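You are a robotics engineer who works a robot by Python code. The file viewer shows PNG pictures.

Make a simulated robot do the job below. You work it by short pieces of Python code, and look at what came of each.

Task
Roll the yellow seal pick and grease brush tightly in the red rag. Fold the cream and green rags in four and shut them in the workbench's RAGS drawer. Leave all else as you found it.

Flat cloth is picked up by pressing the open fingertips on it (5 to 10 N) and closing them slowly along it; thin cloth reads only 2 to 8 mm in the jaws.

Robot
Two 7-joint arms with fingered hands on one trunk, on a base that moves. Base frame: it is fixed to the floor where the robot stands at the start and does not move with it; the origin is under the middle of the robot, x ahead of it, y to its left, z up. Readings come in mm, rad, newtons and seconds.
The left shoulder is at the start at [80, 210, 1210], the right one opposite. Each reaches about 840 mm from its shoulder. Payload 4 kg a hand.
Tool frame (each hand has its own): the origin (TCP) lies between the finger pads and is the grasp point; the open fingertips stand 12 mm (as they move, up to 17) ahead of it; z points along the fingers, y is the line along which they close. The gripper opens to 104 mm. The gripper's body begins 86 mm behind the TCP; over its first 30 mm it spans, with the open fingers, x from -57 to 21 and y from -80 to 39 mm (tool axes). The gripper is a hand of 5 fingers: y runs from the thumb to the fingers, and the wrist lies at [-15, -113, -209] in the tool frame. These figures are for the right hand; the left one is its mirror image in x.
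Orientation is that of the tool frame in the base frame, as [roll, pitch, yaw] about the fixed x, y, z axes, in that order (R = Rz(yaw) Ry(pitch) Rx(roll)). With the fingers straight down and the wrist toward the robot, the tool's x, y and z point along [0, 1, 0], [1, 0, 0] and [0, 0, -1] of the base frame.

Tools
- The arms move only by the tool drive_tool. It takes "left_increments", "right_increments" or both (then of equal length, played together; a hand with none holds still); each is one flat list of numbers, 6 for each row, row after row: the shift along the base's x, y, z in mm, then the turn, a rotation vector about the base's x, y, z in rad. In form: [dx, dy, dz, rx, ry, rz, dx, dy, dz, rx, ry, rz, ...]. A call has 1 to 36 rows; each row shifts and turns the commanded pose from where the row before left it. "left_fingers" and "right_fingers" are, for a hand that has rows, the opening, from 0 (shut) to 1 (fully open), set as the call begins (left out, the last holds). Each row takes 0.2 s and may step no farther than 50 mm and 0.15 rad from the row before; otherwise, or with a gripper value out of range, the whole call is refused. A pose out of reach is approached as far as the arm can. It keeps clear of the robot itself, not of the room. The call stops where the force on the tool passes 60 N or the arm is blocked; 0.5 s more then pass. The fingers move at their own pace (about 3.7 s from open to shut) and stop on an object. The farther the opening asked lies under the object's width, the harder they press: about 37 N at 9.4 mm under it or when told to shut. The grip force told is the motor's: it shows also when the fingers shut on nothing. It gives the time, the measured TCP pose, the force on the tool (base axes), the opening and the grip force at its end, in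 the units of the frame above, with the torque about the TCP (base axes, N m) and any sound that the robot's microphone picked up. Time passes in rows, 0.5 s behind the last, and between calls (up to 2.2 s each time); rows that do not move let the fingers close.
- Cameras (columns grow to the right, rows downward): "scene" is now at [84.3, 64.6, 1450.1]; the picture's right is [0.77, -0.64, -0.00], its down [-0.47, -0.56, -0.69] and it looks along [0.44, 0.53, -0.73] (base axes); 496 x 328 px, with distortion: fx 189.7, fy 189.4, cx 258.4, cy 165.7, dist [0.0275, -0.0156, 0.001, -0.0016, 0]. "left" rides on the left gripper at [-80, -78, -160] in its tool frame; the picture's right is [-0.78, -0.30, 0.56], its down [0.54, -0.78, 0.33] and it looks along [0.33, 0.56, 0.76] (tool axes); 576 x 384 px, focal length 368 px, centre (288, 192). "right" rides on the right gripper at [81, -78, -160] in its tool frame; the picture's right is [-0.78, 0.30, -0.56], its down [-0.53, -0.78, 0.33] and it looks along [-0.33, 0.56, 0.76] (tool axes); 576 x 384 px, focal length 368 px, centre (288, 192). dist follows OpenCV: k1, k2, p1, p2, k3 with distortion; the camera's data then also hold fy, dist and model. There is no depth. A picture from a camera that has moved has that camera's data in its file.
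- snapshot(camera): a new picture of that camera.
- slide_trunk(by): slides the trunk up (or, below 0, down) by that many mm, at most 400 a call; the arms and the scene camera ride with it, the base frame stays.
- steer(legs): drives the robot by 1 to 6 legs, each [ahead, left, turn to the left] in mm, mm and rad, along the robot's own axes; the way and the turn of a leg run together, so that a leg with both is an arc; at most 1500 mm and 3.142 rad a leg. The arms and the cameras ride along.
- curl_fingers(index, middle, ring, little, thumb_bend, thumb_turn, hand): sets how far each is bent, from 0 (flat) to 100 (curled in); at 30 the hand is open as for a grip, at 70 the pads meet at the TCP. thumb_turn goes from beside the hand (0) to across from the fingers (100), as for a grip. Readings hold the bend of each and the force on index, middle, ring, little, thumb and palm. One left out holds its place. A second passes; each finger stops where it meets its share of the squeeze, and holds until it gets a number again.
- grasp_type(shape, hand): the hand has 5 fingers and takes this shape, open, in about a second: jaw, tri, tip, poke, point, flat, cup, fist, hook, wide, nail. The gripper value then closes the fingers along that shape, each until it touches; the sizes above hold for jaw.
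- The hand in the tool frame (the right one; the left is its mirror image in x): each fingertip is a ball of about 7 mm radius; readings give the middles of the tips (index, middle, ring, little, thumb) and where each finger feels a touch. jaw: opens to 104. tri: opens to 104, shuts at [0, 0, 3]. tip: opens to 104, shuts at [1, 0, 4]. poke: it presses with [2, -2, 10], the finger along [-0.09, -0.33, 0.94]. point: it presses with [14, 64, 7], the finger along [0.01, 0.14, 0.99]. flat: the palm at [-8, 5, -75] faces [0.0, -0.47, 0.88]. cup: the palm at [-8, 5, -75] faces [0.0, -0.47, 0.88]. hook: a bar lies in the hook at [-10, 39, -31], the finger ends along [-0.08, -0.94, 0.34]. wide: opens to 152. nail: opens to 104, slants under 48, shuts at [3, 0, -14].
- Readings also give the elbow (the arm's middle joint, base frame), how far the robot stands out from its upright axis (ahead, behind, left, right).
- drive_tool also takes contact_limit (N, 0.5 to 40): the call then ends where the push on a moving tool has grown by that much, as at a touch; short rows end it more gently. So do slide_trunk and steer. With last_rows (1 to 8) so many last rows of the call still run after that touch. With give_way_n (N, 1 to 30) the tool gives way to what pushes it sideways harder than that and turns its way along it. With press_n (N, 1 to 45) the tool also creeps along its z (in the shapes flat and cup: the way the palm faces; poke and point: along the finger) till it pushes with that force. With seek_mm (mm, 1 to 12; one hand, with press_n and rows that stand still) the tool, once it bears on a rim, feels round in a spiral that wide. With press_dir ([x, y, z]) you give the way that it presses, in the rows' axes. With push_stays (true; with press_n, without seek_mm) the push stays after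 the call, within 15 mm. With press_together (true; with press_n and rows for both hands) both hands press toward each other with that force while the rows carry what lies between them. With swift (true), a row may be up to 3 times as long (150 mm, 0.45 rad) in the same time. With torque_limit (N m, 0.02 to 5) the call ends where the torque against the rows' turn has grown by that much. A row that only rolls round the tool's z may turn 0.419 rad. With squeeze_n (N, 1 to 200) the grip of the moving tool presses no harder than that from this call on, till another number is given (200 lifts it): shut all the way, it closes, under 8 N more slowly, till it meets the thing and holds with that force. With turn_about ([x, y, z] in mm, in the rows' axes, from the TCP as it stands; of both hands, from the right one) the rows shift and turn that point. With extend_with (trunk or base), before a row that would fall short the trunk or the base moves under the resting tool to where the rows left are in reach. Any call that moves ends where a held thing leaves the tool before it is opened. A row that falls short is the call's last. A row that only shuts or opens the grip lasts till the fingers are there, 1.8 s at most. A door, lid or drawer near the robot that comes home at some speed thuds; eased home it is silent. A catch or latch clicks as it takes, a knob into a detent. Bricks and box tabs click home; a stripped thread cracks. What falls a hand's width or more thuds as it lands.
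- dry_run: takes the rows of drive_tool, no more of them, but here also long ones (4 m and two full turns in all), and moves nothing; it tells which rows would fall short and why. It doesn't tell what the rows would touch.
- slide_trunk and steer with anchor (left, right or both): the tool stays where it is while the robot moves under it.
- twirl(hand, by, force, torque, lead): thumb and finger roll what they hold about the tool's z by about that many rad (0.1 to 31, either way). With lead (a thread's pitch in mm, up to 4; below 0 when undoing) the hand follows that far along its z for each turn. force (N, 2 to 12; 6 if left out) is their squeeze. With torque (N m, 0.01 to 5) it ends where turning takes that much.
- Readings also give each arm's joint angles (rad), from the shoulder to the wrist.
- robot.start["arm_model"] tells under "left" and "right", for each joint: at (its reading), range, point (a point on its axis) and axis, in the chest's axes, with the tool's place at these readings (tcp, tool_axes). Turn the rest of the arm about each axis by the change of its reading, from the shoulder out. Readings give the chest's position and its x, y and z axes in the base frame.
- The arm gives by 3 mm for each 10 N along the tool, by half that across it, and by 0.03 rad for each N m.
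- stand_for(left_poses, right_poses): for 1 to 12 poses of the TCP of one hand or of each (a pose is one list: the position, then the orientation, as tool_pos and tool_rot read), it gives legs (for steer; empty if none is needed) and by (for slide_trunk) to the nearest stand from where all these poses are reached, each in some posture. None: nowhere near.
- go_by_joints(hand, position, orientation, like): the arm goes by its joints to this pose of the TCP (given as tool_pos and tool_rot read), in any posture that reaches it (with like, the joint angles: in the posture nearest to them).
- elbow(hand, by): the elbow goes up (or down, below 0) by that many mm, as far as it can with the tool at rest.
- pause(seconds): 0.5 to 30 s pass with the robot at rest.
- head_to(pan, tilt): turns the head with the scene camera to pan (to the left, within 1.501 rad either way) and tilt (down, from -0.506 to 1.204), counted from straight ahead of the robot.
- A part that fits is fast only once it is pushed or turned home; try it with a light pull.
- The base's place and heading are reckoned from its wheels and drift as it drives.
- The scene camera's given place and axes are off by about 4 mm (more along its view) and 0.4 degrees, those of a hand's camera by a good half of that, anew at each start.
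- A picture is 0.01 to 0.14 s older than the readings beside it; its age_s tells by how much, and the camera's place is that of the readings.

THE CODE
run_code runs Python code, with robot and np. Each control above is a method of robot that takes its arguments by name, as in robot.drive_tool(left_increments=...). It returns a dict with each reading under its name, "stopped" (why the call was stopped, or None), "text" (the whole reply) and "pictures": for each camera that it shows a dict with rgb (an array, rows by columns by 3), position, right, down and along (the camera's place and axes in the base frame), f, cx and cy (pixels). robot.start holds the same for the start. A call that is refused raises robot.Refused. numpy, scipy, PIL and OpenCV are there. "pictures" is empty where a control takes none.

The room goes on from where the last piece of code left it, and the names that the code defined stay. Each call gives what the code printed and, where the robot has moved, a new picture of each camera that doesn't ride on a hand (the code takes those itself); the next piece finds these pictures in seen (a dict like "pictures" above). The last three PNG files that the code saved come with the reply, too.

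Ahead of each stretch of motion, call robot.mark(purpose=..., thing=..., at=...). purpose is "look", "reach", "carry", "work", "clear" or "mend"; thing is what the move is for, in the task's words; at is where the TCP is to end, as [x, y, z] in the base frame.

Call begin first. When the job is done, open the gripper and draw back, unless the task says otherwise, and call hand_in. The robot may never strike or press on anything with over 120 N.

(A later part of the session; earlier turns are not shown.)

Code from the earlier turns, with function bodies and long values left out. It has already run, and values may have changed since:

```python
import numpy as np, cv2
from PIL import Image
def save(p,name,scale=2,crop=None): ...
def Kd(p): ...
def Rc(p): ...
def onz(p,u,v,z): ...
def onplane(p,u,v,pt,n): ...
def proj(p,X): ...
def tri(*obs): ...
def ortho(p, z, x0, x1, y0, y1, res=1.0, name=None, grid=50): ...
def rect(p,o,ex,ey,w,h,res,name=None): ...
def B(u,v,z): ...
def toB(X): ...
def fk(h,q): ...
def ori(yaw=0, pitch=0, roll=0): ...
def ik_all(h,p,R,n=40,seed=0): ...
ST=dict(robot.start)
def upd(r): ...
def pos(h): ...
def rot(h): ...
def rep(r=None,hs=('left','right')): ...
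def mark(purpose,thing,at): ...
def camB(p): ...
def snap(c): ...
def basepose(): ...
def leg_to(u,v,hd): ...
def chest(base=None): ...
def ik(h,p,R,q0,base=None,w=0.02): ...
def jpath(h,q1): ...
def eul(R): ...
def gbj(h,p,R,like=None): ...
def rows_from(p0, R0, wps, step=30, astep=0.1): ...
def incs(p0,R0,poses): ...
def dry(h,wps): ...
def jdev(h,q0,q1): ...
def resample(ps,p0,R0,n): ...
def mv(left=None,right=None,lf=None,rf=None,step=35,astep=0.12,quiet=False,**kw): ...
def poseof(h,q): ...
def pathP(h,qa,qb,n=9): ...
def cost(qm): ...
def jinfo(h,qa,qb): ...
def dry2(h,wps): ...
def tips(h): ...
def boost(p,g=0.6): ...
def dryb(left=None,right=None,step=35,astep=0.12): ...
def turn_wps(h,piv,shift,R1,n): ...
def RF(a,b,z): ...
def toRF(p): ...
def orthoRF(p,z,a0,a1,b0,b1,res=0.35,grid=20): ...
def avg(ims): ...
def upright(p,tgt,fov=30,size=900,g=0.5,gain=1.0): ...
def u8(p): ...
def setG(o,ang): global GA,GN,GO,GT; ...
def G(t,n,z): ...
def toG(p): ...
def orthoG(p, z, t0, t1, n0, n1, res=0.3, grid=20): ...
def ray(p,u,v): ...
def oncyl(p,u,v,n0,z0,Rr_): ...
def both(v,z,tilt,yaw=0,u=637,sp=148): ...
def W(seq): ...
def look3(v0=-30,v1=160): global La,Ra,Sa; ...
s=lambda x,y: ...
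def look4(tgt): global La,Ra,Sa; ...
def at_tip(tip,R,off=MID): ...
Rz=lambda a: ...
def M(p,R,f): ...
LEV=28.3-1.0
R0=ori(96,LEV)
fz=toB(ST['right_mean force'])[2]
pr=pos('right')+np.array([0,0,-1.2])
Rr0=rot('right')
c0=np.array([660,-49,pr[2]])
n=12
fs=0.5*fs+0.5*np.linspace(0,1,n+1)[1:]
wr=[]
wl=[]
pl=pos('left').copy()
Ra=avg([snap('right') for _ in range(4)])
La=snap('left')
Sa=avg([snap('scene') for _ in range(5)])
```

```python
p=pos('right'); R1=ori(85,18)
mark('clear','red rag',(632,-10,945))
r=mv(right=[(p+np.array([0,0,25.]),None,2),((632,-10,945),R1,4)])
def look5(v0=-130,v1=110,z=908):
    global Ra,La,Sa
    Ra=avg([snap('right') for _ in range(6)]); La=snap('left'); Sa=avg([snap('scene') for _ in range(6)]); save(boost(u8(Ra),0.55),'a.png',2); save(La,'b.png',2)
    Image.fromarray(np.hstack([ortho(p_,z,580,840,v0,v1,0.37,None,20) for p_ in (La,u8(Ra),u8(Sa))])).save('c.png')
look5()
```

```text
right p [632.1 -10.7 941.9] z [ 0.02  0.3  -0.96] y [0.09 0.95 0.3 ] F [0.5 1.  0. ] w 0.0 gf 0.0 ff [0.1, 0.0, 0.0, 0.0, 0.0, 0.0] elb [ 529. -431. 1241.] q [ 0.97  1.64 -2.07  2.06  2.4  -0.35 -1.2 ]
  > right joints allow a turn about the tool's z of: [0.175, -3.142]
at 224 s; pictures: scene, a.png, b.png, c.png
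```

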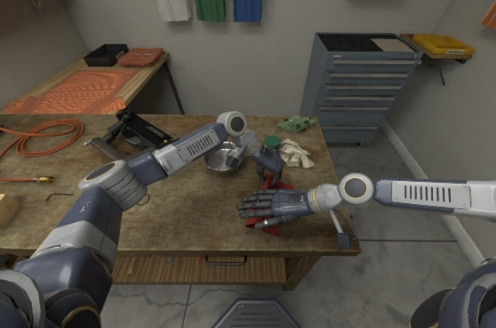

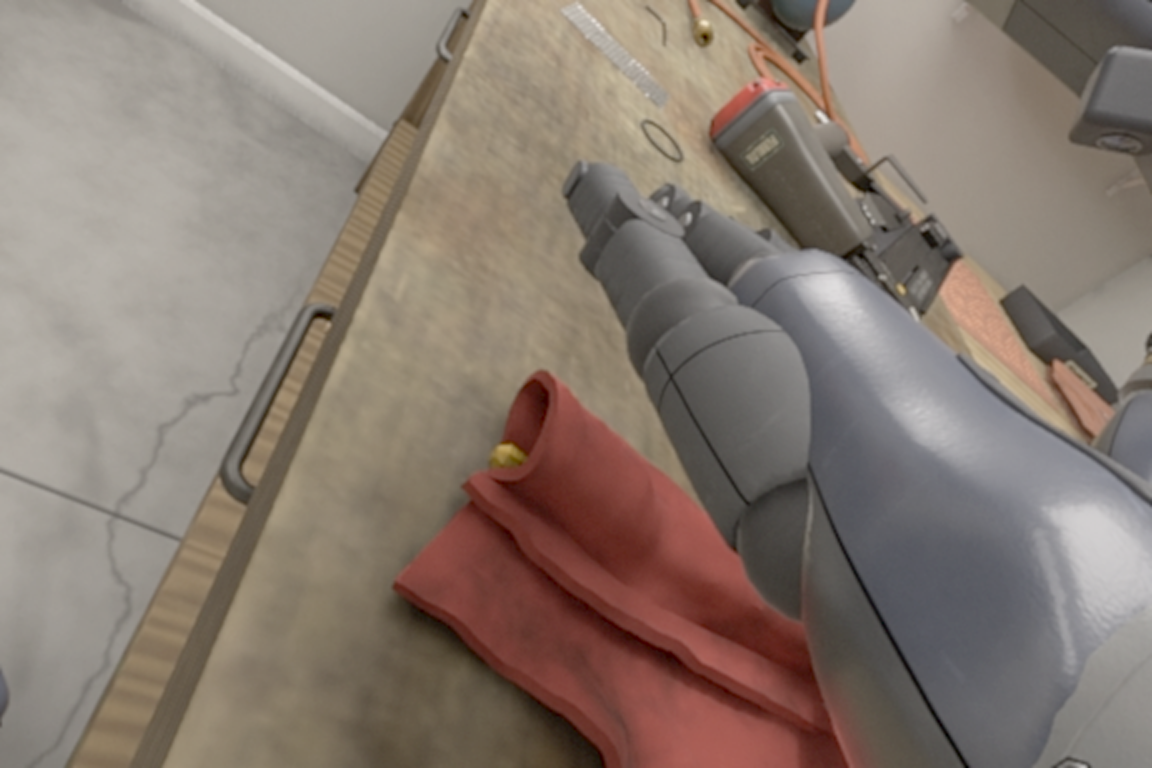

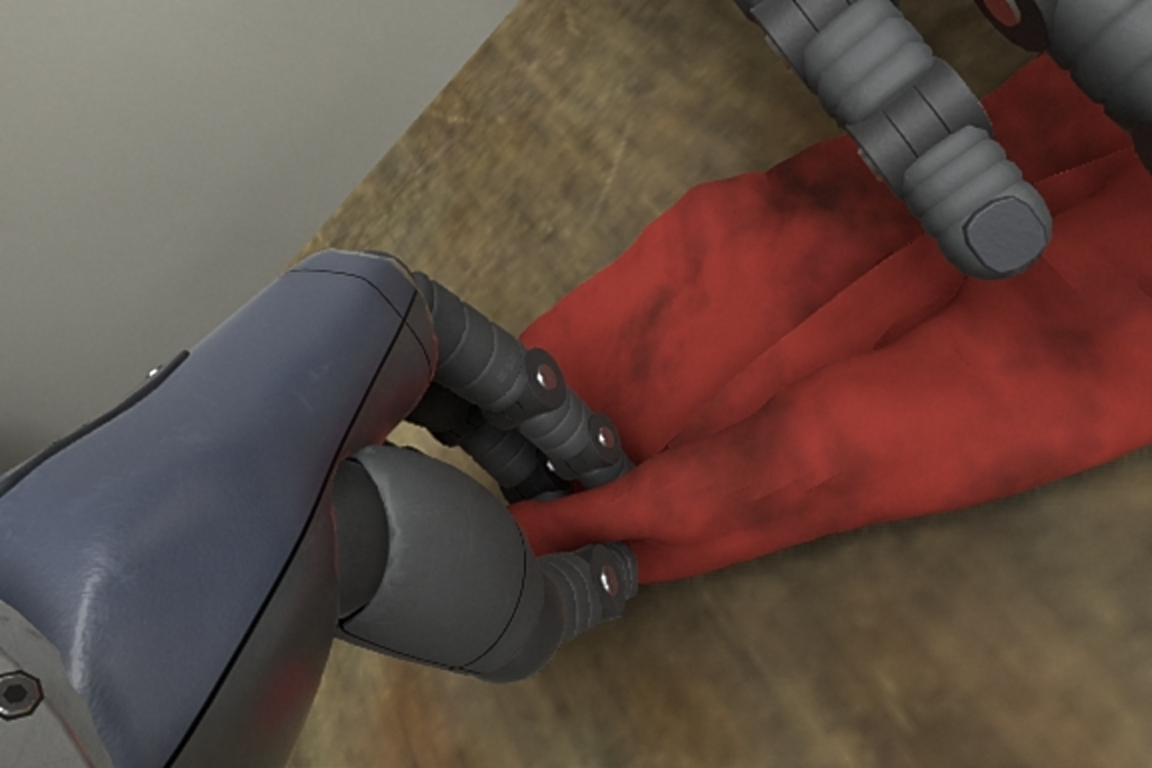

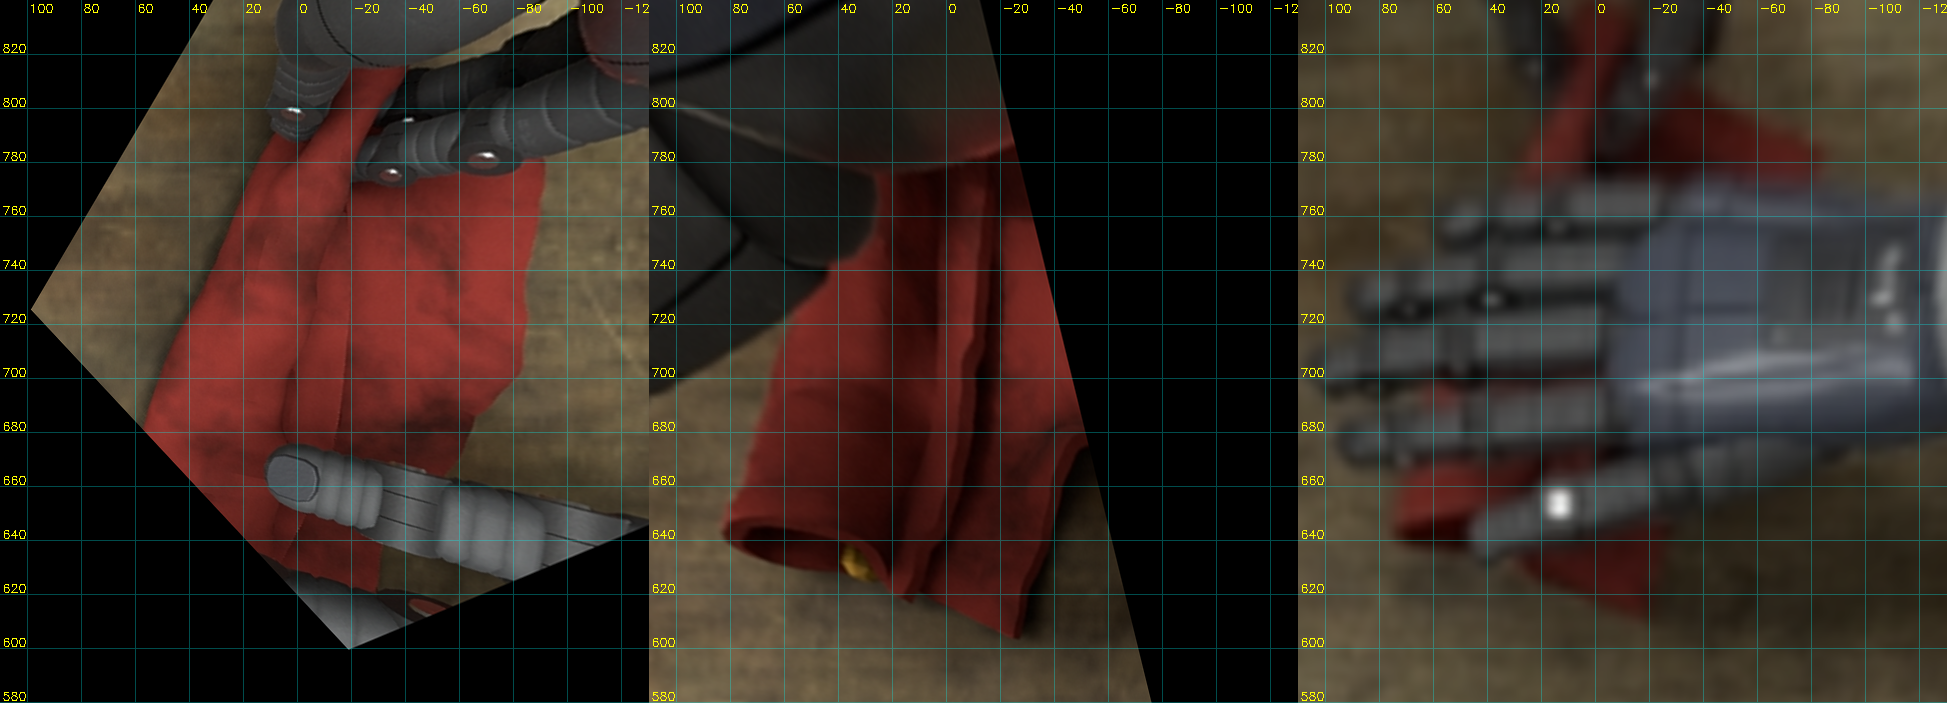

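```python
def spread_pose(Fp,yaw,w,dz,zt=None):
    # fingers' mid point at Fp, thumb lower by dz (tool offsets of shape tri)
    s=w+15.; pit=np.degrees(np.arcsin((dz+1.4)/s)); R=ori(yaw,pit)
    return np.array(Fp,float)-R@np.array([0,s/2-0.3,3.7]),R
Fp=np.array([646,13,914.]); 
p0,R0=spread_pose(Fp,82,18,5.5)
mark('mend','red rag',p0)
upd(robot.grasp_type(shape='tri',hand='right'))
wr=[(p0+np.array([0,-6,34]),R0,12),(None,None,4)]
dry('right',wr+[(p0,None,3),(*spread_pose(Fp,82,95,5.5),5)])
r=mv(right=wr,rf=18/104)
print(tips('right').round(1))
look5()
```

```text
24 every row is in reach
right fingertips at the last pose, as now bent (base frame): [[581.0, 263.0, 916.0], [599.0, 267.0, 914.0], [632.0, 203.0, 965.0], [644.0, 204.0, 969.0], [609.0, 155.0, 906.0]]
right p [643.6  -8.8 947.5] z [ 0.03  0.21 -0.98] y [0.14 0.97 0.21] F [-1.6 -1.2 -0.2] w 18.8 gf 0.0 ff [0.0, 0.0, 0.1, 0.0, 0.0, 0.0] elb [ 548. -412. 1277.] q [ 0.88  1.76 -2.06  2.06  2.3  -0.29 -0.95]
  > right joints allow a turn about the tool's z of: [0.0, -3.142]
[[ 637.8    8.7  947.3]
 [ 655.     7.   947.6]
 [ 666.5  -30.9  998.9]
 [ 676.6  -35.2 1006.3]
 [ 641.5  -24.9  940.9]]
at 229 s; pictures: scene, a.png, b.png, c.png
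```

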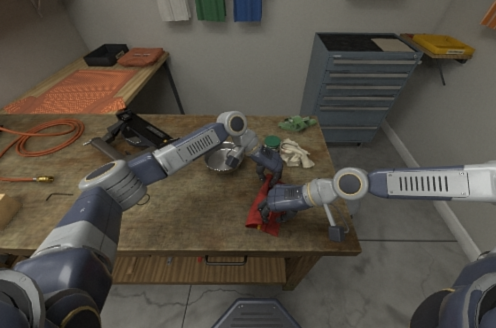

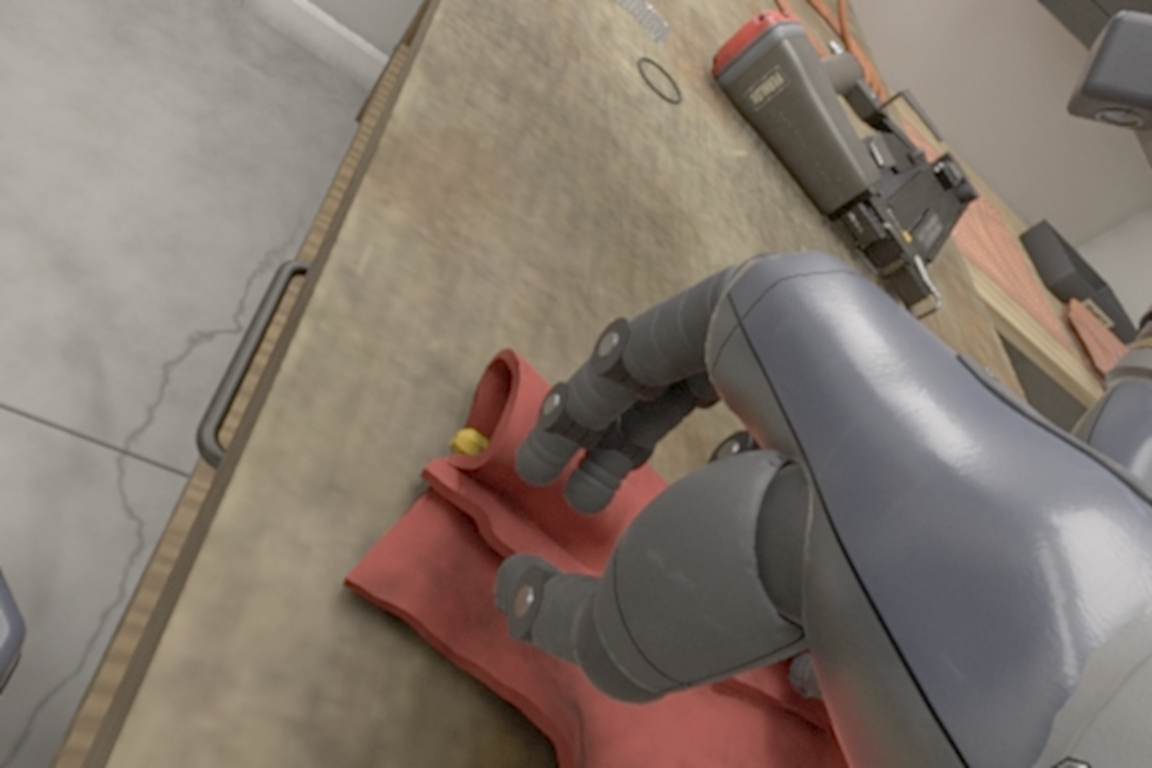

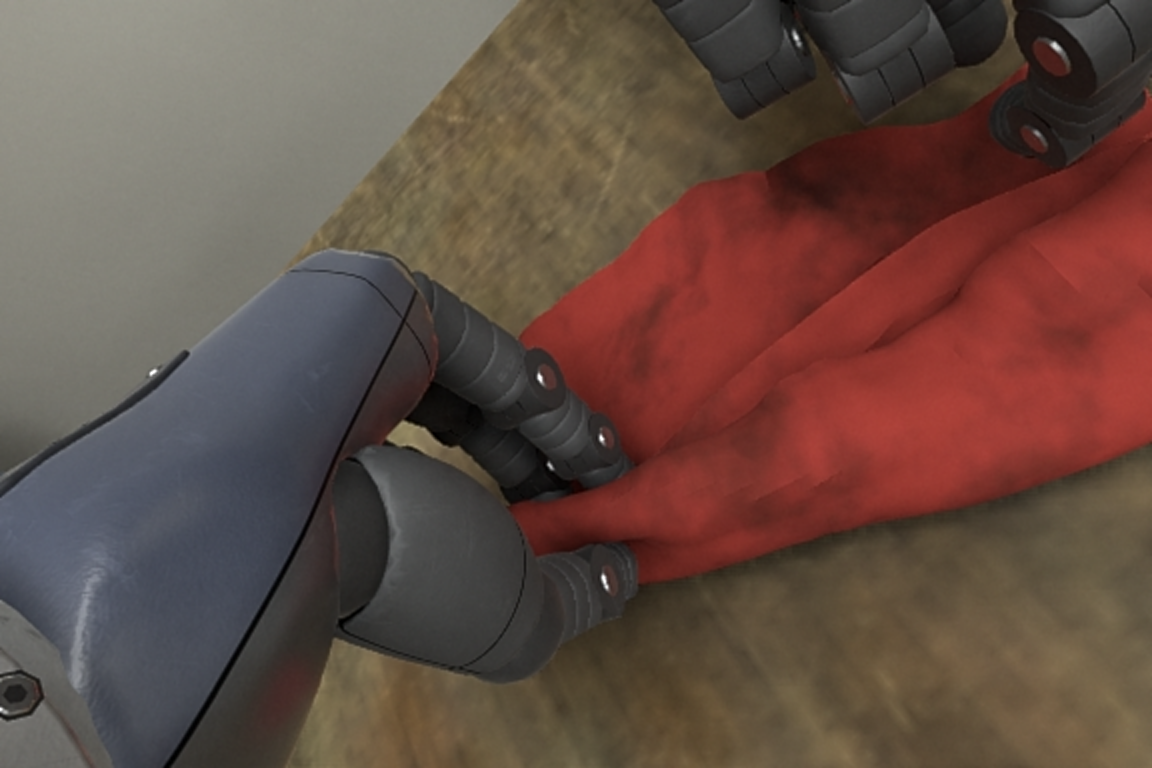

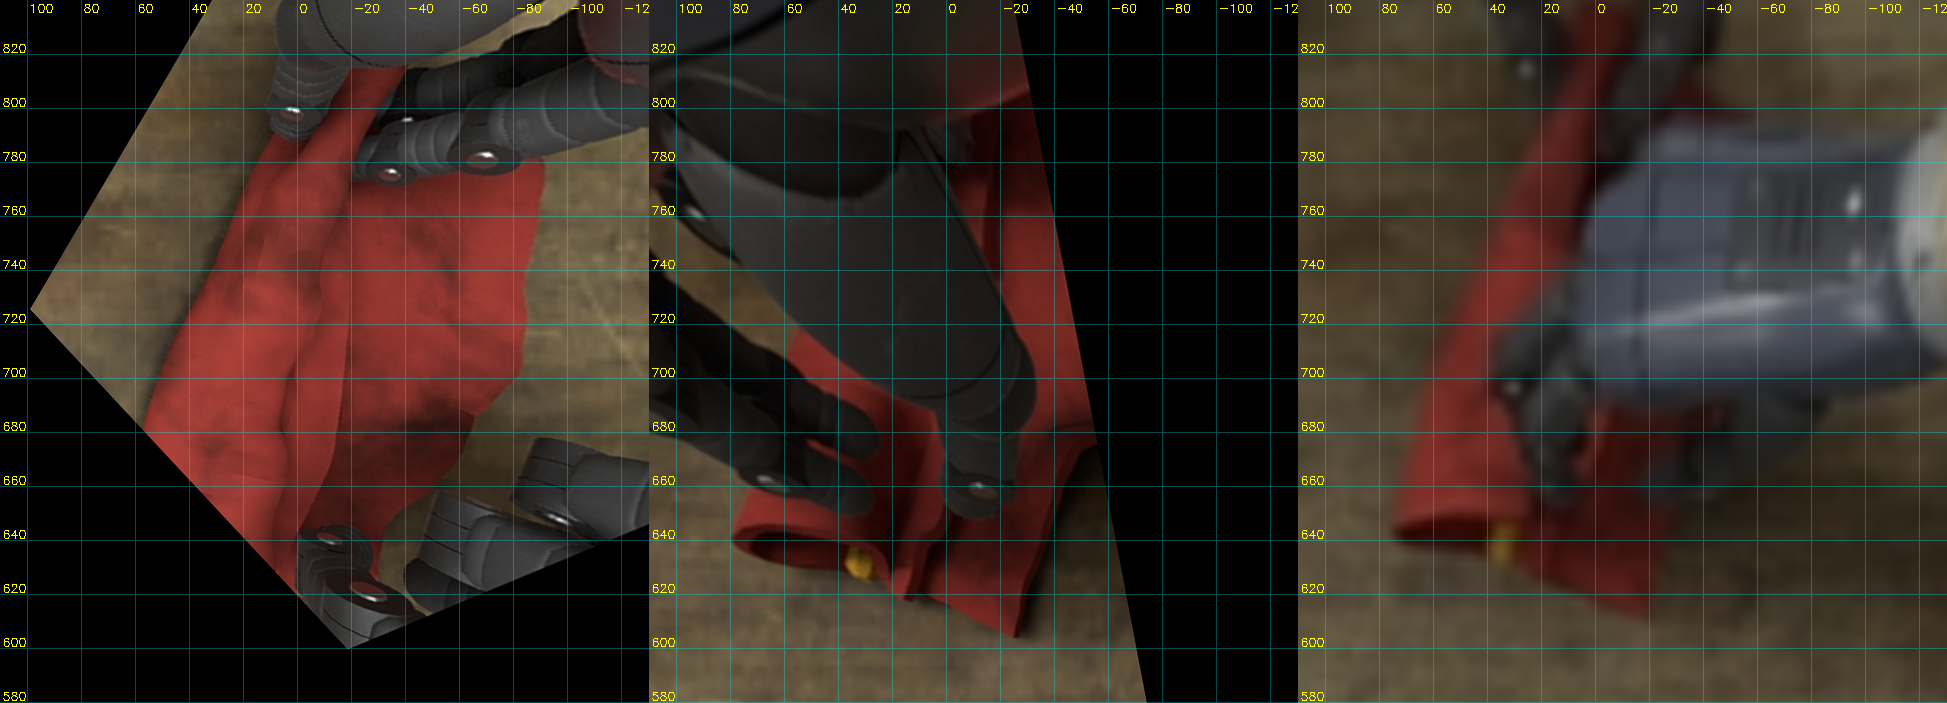

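```python
p0,R0=spread_pose(Fp,82,18.8,5.5)
r=mv(right=[(p0+np.array([0,0,3]),R0,3),(p0,R0,1),(None,None,2)])
print(tips('right').round(1)[[0,1,4]], toB(ST['right_mean force']))
Ra=avg([snap('right') for _ in range(4)]); Image.fromarray(upright(Ra,(635,20,912),36,900,0.55,1.8)).save('a.png')
```

```text
right p [643.5  -4.1 916.9] z [ 0.04  0.2  -0.98] y [0.13 0.97 0.21] F [-0.3 -1.2  8.4] w 19.4 gf 0.0 ff [0.0, 0.0, 0.1, 0.0, 0.0, 0.0] elb [ 565. -402. 1262.] q [ 0.81  1.7  -2.16  2.03  2.23 -0.21 -0.94]
  > right joints allow a turn about the tool's z of: [0.0, -3.142]
[[637.7  13.4 916.4]
 [654.9  11.7 916.9]
 [641.5 -18.9 911.1]] [-0.063 -1.197  8.24 ]
at 230 s; pictures: scene, a.png
```

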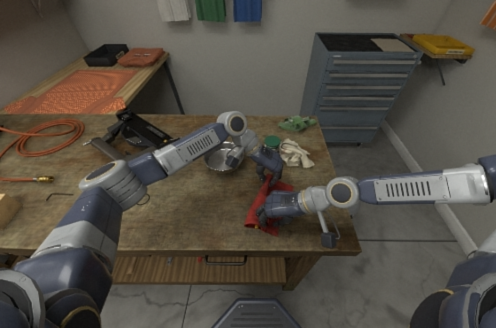

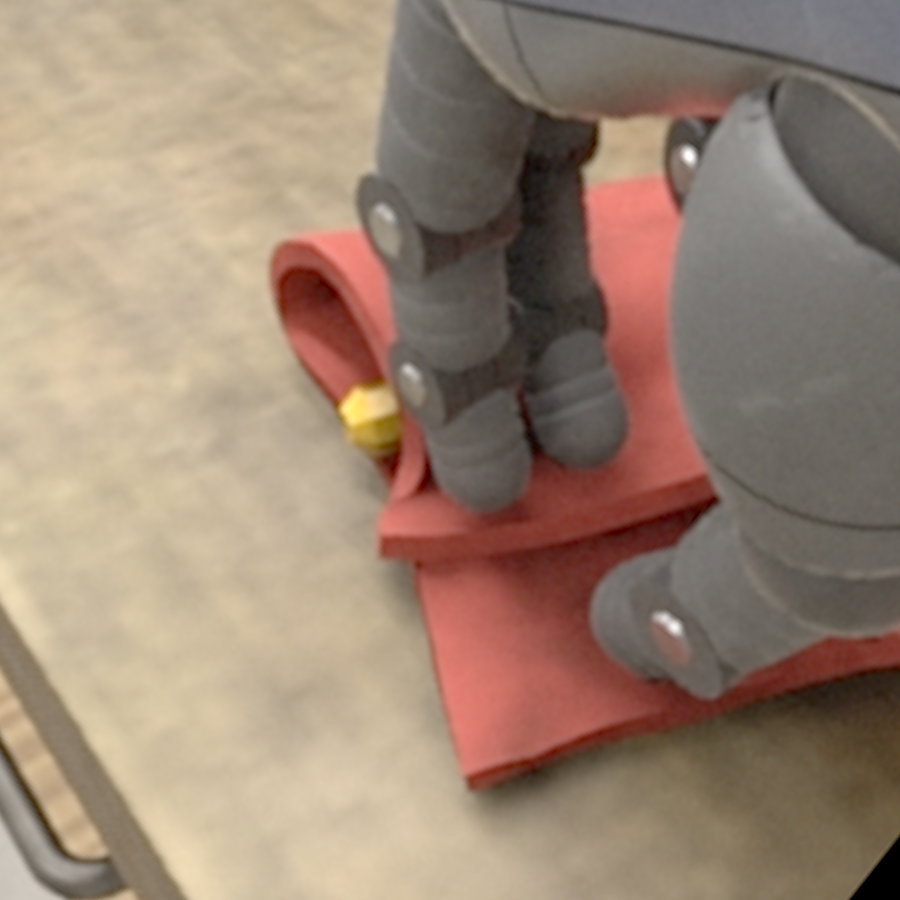

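```python
Fp=np.array([646.3,12.6,913.6])
ws=np.linspace(19.4,79,12)[1:]
wr=[(*spread_pose(Fp,82,w,4.0),1) for w in ws]
mark('mend','red rag',wr[-1][0])
r=mv(right=wr,rf=79/104)
print(tips('right').round(1)[[0,1,4]])
look5(-150,90)
Image.fromarray(np.hstack([upright(Ra,(635,15,912),36,800,0.55,1.8),cv2.resize(boost(u8(Ra),0.55) if not isinstance(boost(u8(Ra),0.55),dict) else boost(u8(Ra),0.55)['rgb'],(1200,800))])).save('a.png')
```

```text
right p [640.1 -31.2 914.3] z [ 0.01  0.06 -1.  ] y [0.14 0.99 0.06] F [0.9 1.1 8.4] w 69.4 gf 0.0 ff [0.0, 0.0, 0.0, 0.1, 3.8, 0.1] elb [ 517. -433. 1151.] q [ 1.    1.35 -1.85  2.05  1.54 -0.78 -0.47]
  > right joints allow a turn about the tool's z of: [1.745, -3.142]
[[637.6  10.  913. ]
 [653.9   9.5 913.1]
 [634.3 -73.7 907.8]]
at 234 s; pictures: scene, b.png, c.png, a.png
```

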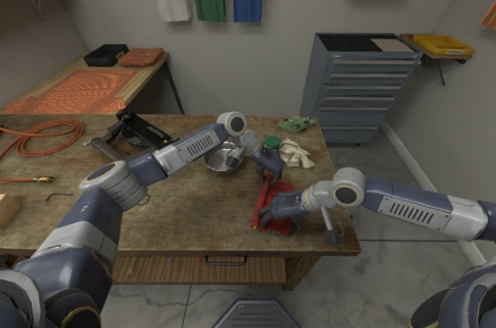

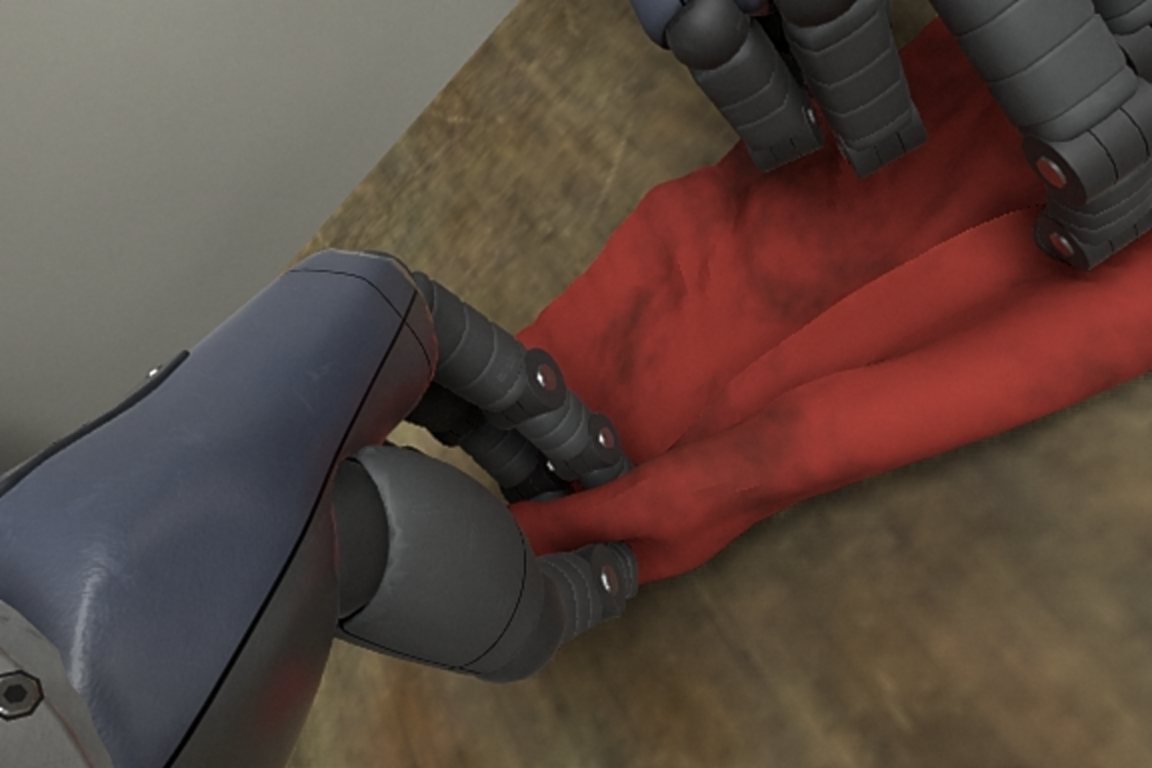

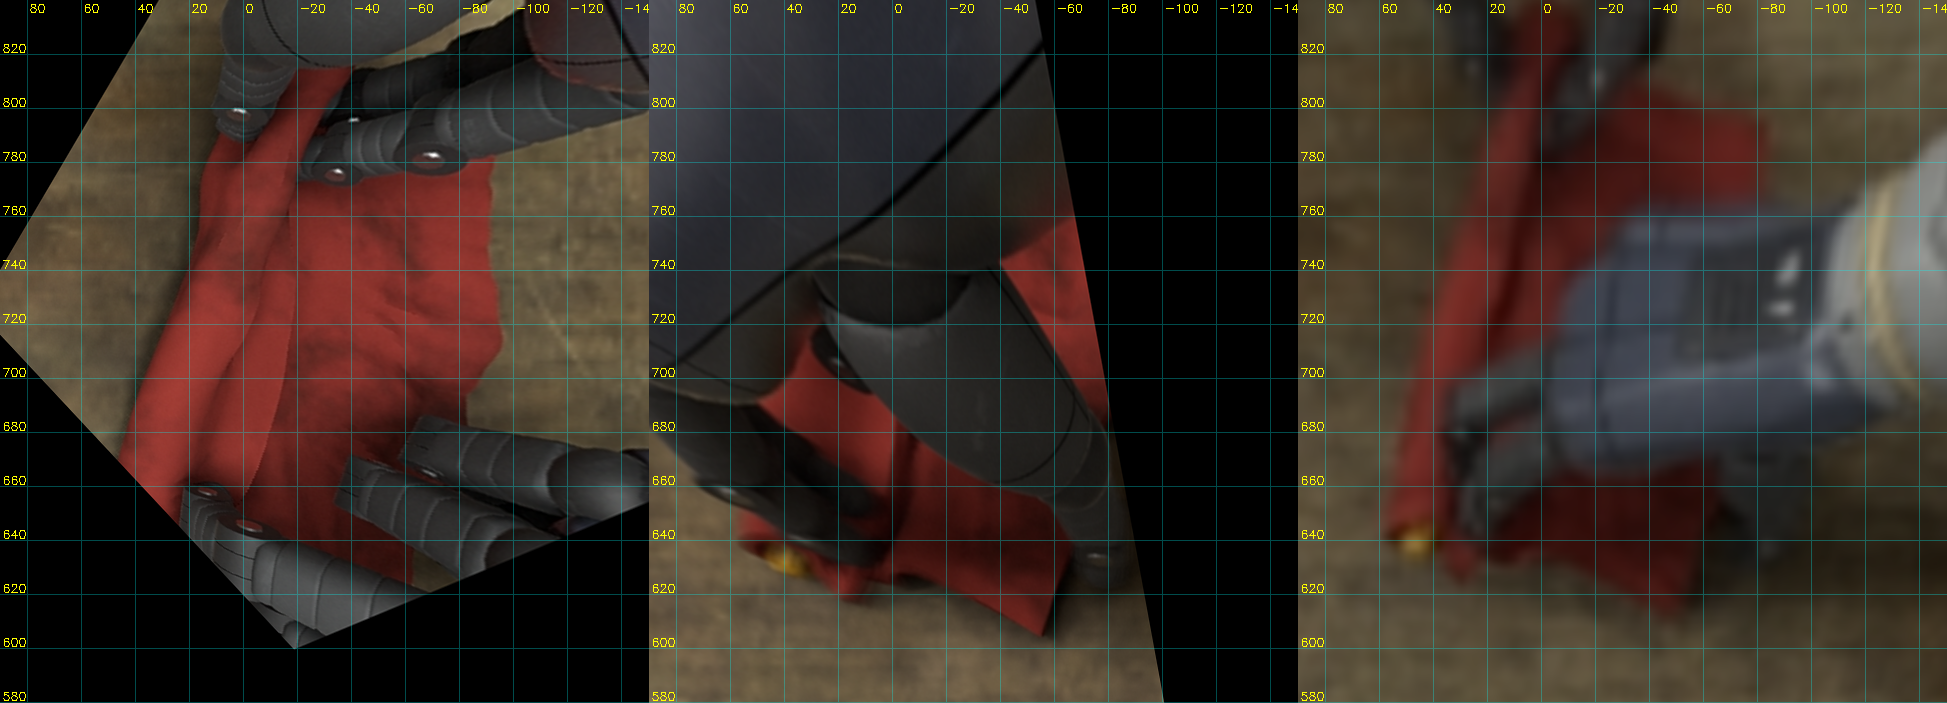

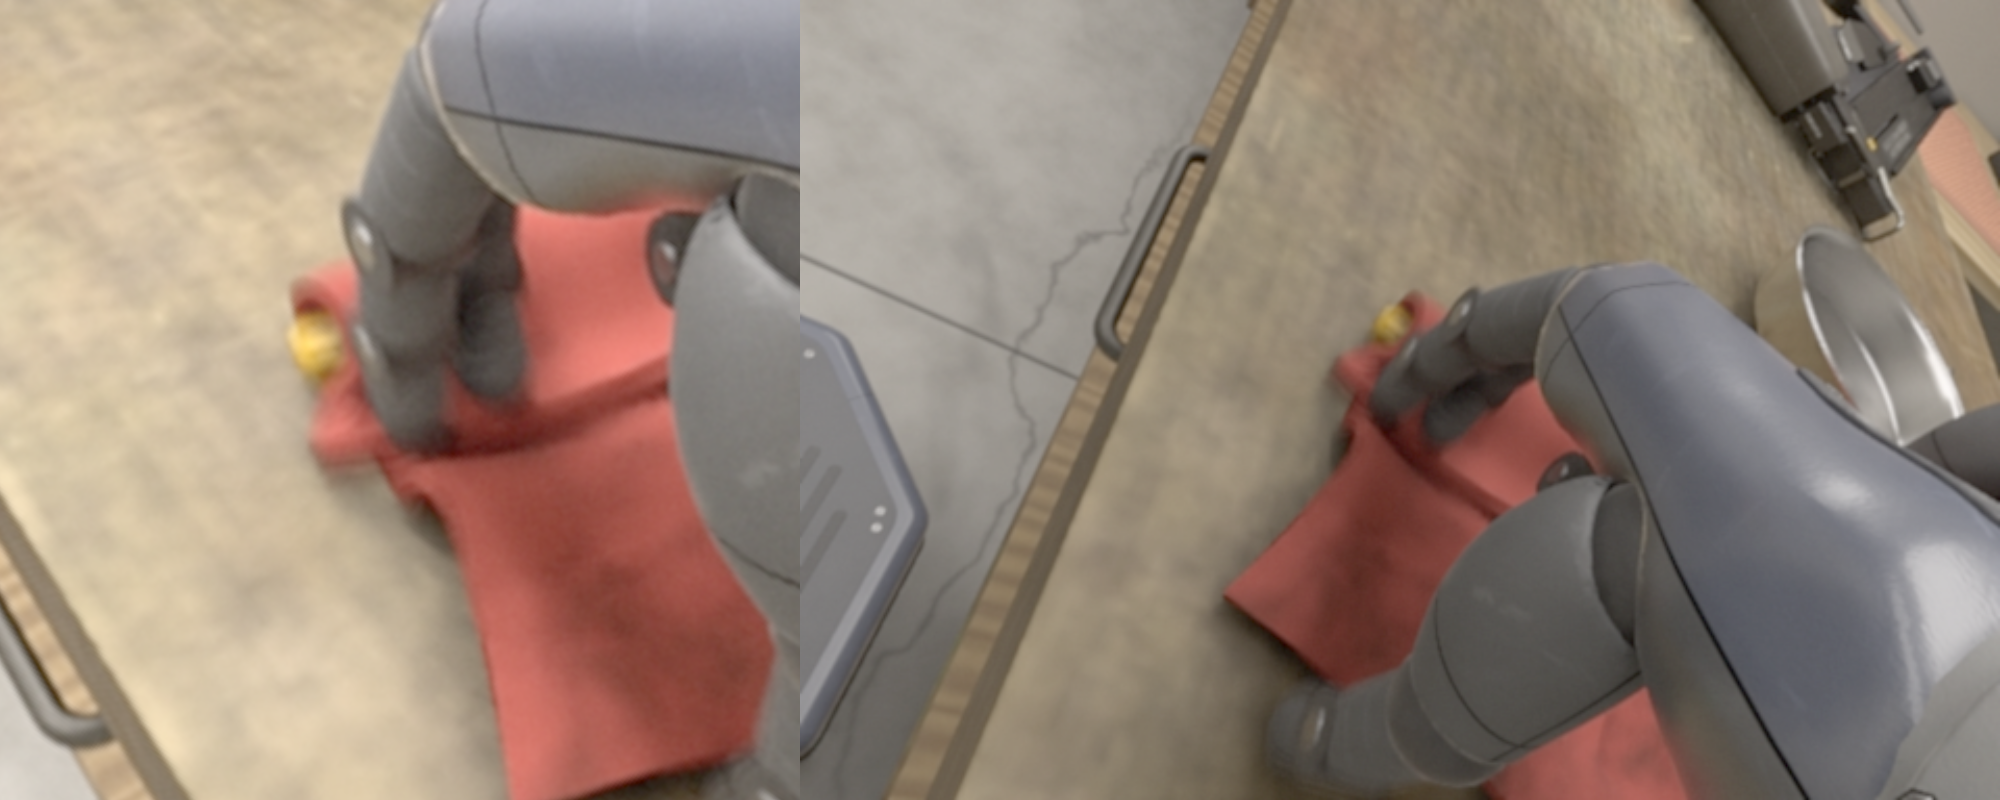

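```python
p=pos('right'); R1=ori(75,4)
mark('reach','yellow seal pick',(617,68,945))
r=mv(right=[(p+np.array([0,0,12.]),None,2)],quiet=True)
r=mv(right=[(p+np.array([0,6,30.]),None,2),((625,40,950),R1,4)],rf=40/104)
look5(-130,110)
save(boost(u8(Ra),0.55),'b.png',6,(160,190,360,384))
```

```text
right p [625.3  40.4 949.7] z [ 0.02  0.07 -1.  ] y [0.26 0.96 0.07] F [ 0.2 -1.1  1.4] w 39.0 gf 0.0 ff [0.1, 0.0, 0.1, 0.0, 0.1, 0.1] elb [ 584. -386. 1166.] q [ 0.72  1.4  -1.76  2.14  1.2  -0.8   0.19]
  > right joints allow a turn about the tool's z of: [2.269, -3.491]
at 237 s; pictures: scene, a.png, c.png, b.png
```

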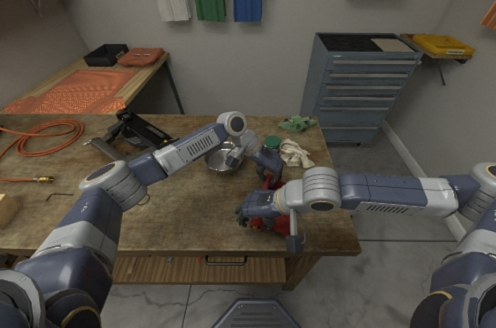

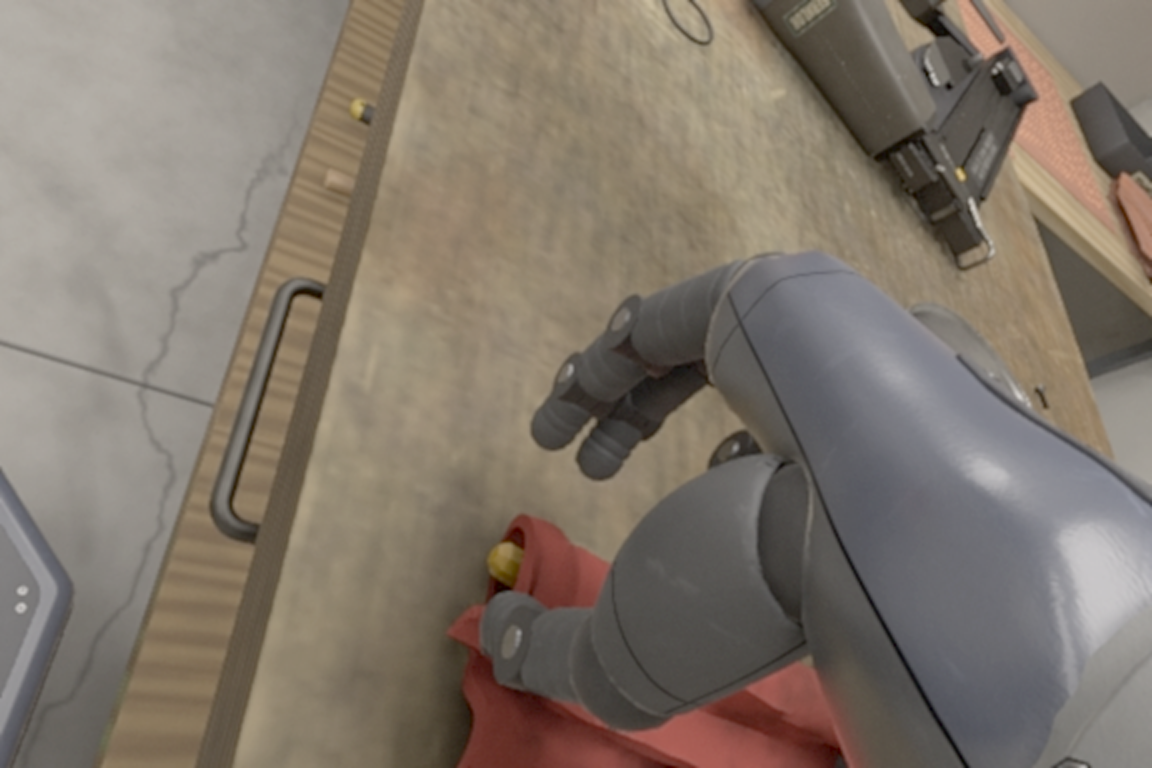

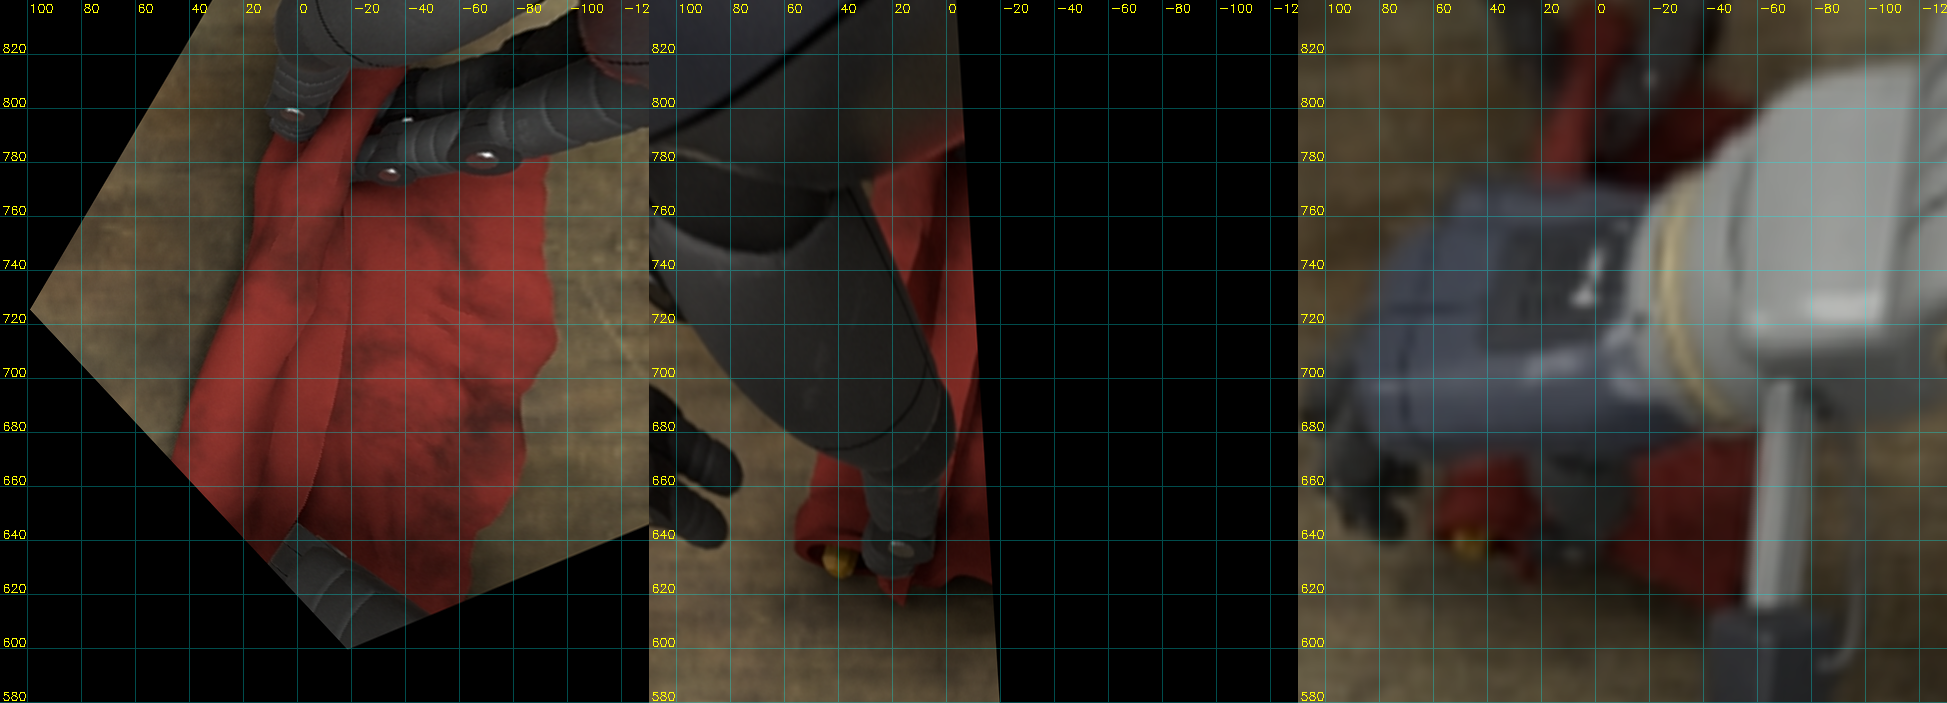

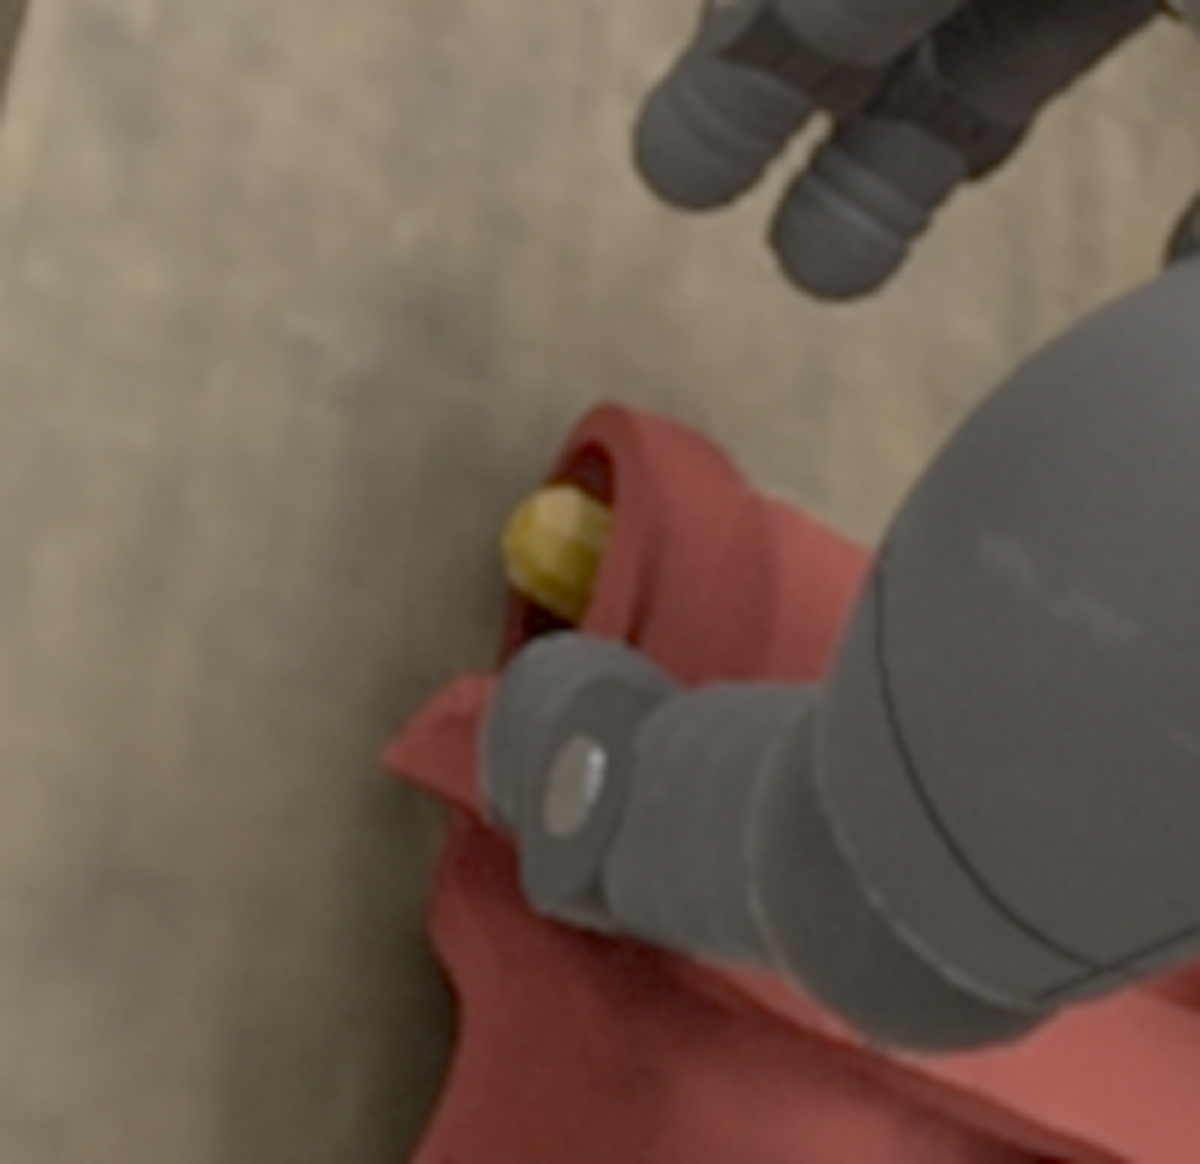

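```python
T=tips('right'); TH=(T[4]-pos('right'))@rot('right'); print(TH)
R1=ori(74,4); th=lambda p:np.array(p,float)-R1@TH
mark('work','yellow seal pick',th((631,38,913)))
r=mv(right=[(th((609,44,935)),R1,3),(th((609,44,913.5)),R1,3),(th((631,38,913.5)),R1,5)])
print(tips('right').round(1)[[0,1,4]])
Rb=avg([snap('right') for _ in range(4)]); A1=upright(Rb,(630,35,912),36,800,0.55,1.8)
R2=ori(74,1)
mark('reach','yellow seal pick in the red rag',(651,32,915))
r=mv(right=[(th((620,41,914)),R1,2),(th((618,36,938)),R1,2),((648,33,946),R2,4)],rf=22/104)
look5(-130,110)
Image.fromarray(np.hstack([A1,upright(Ra,(640,30,912),36,800,0.55,1.8)])).save('b.png')
```

```text
[ -0.4 -28.2   3.2]
right p [638.3  65.2 918.9] z [ 0.02  0.06 -1.  ] y [0.27 0.96 0.07] F [-1.3  1.8  0.3] w 39.0 gf 0.0 ff [0.1, 0.1, 0.0, 0.0, 0.1, 0.1] elb [ 602. -361. 1146.] q [ 0.62  1.33 -1.81  2.03  1.08 -0.77  0.25]
  > right joints allow a turn about the tool's z of: [1.396, -1.92]
[[638.5  93.2 916.7]
 [654.9  88.1 916.4]
 [631.   38.2 913.8]]
right p [648.2  33.4 946.1] z [ 0.01  0.02 -1.  ] y [0.28 0.96 0.02] F [0.4 1.5 1.6] w 20.4 gf 0.0 ff [0.0, 0.1, 0.0, 0.1, 0.0, 0.0] elb [ 590. -382. 1176.] q [ 0.7   1.44 -1.74  2.06  1.29 -0.82  0.13]
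  > right joints allow a turn about the tool's z of: [2.443, -2.269]
at 242 s; pictures: scene, a.png, c.png, b.png
```

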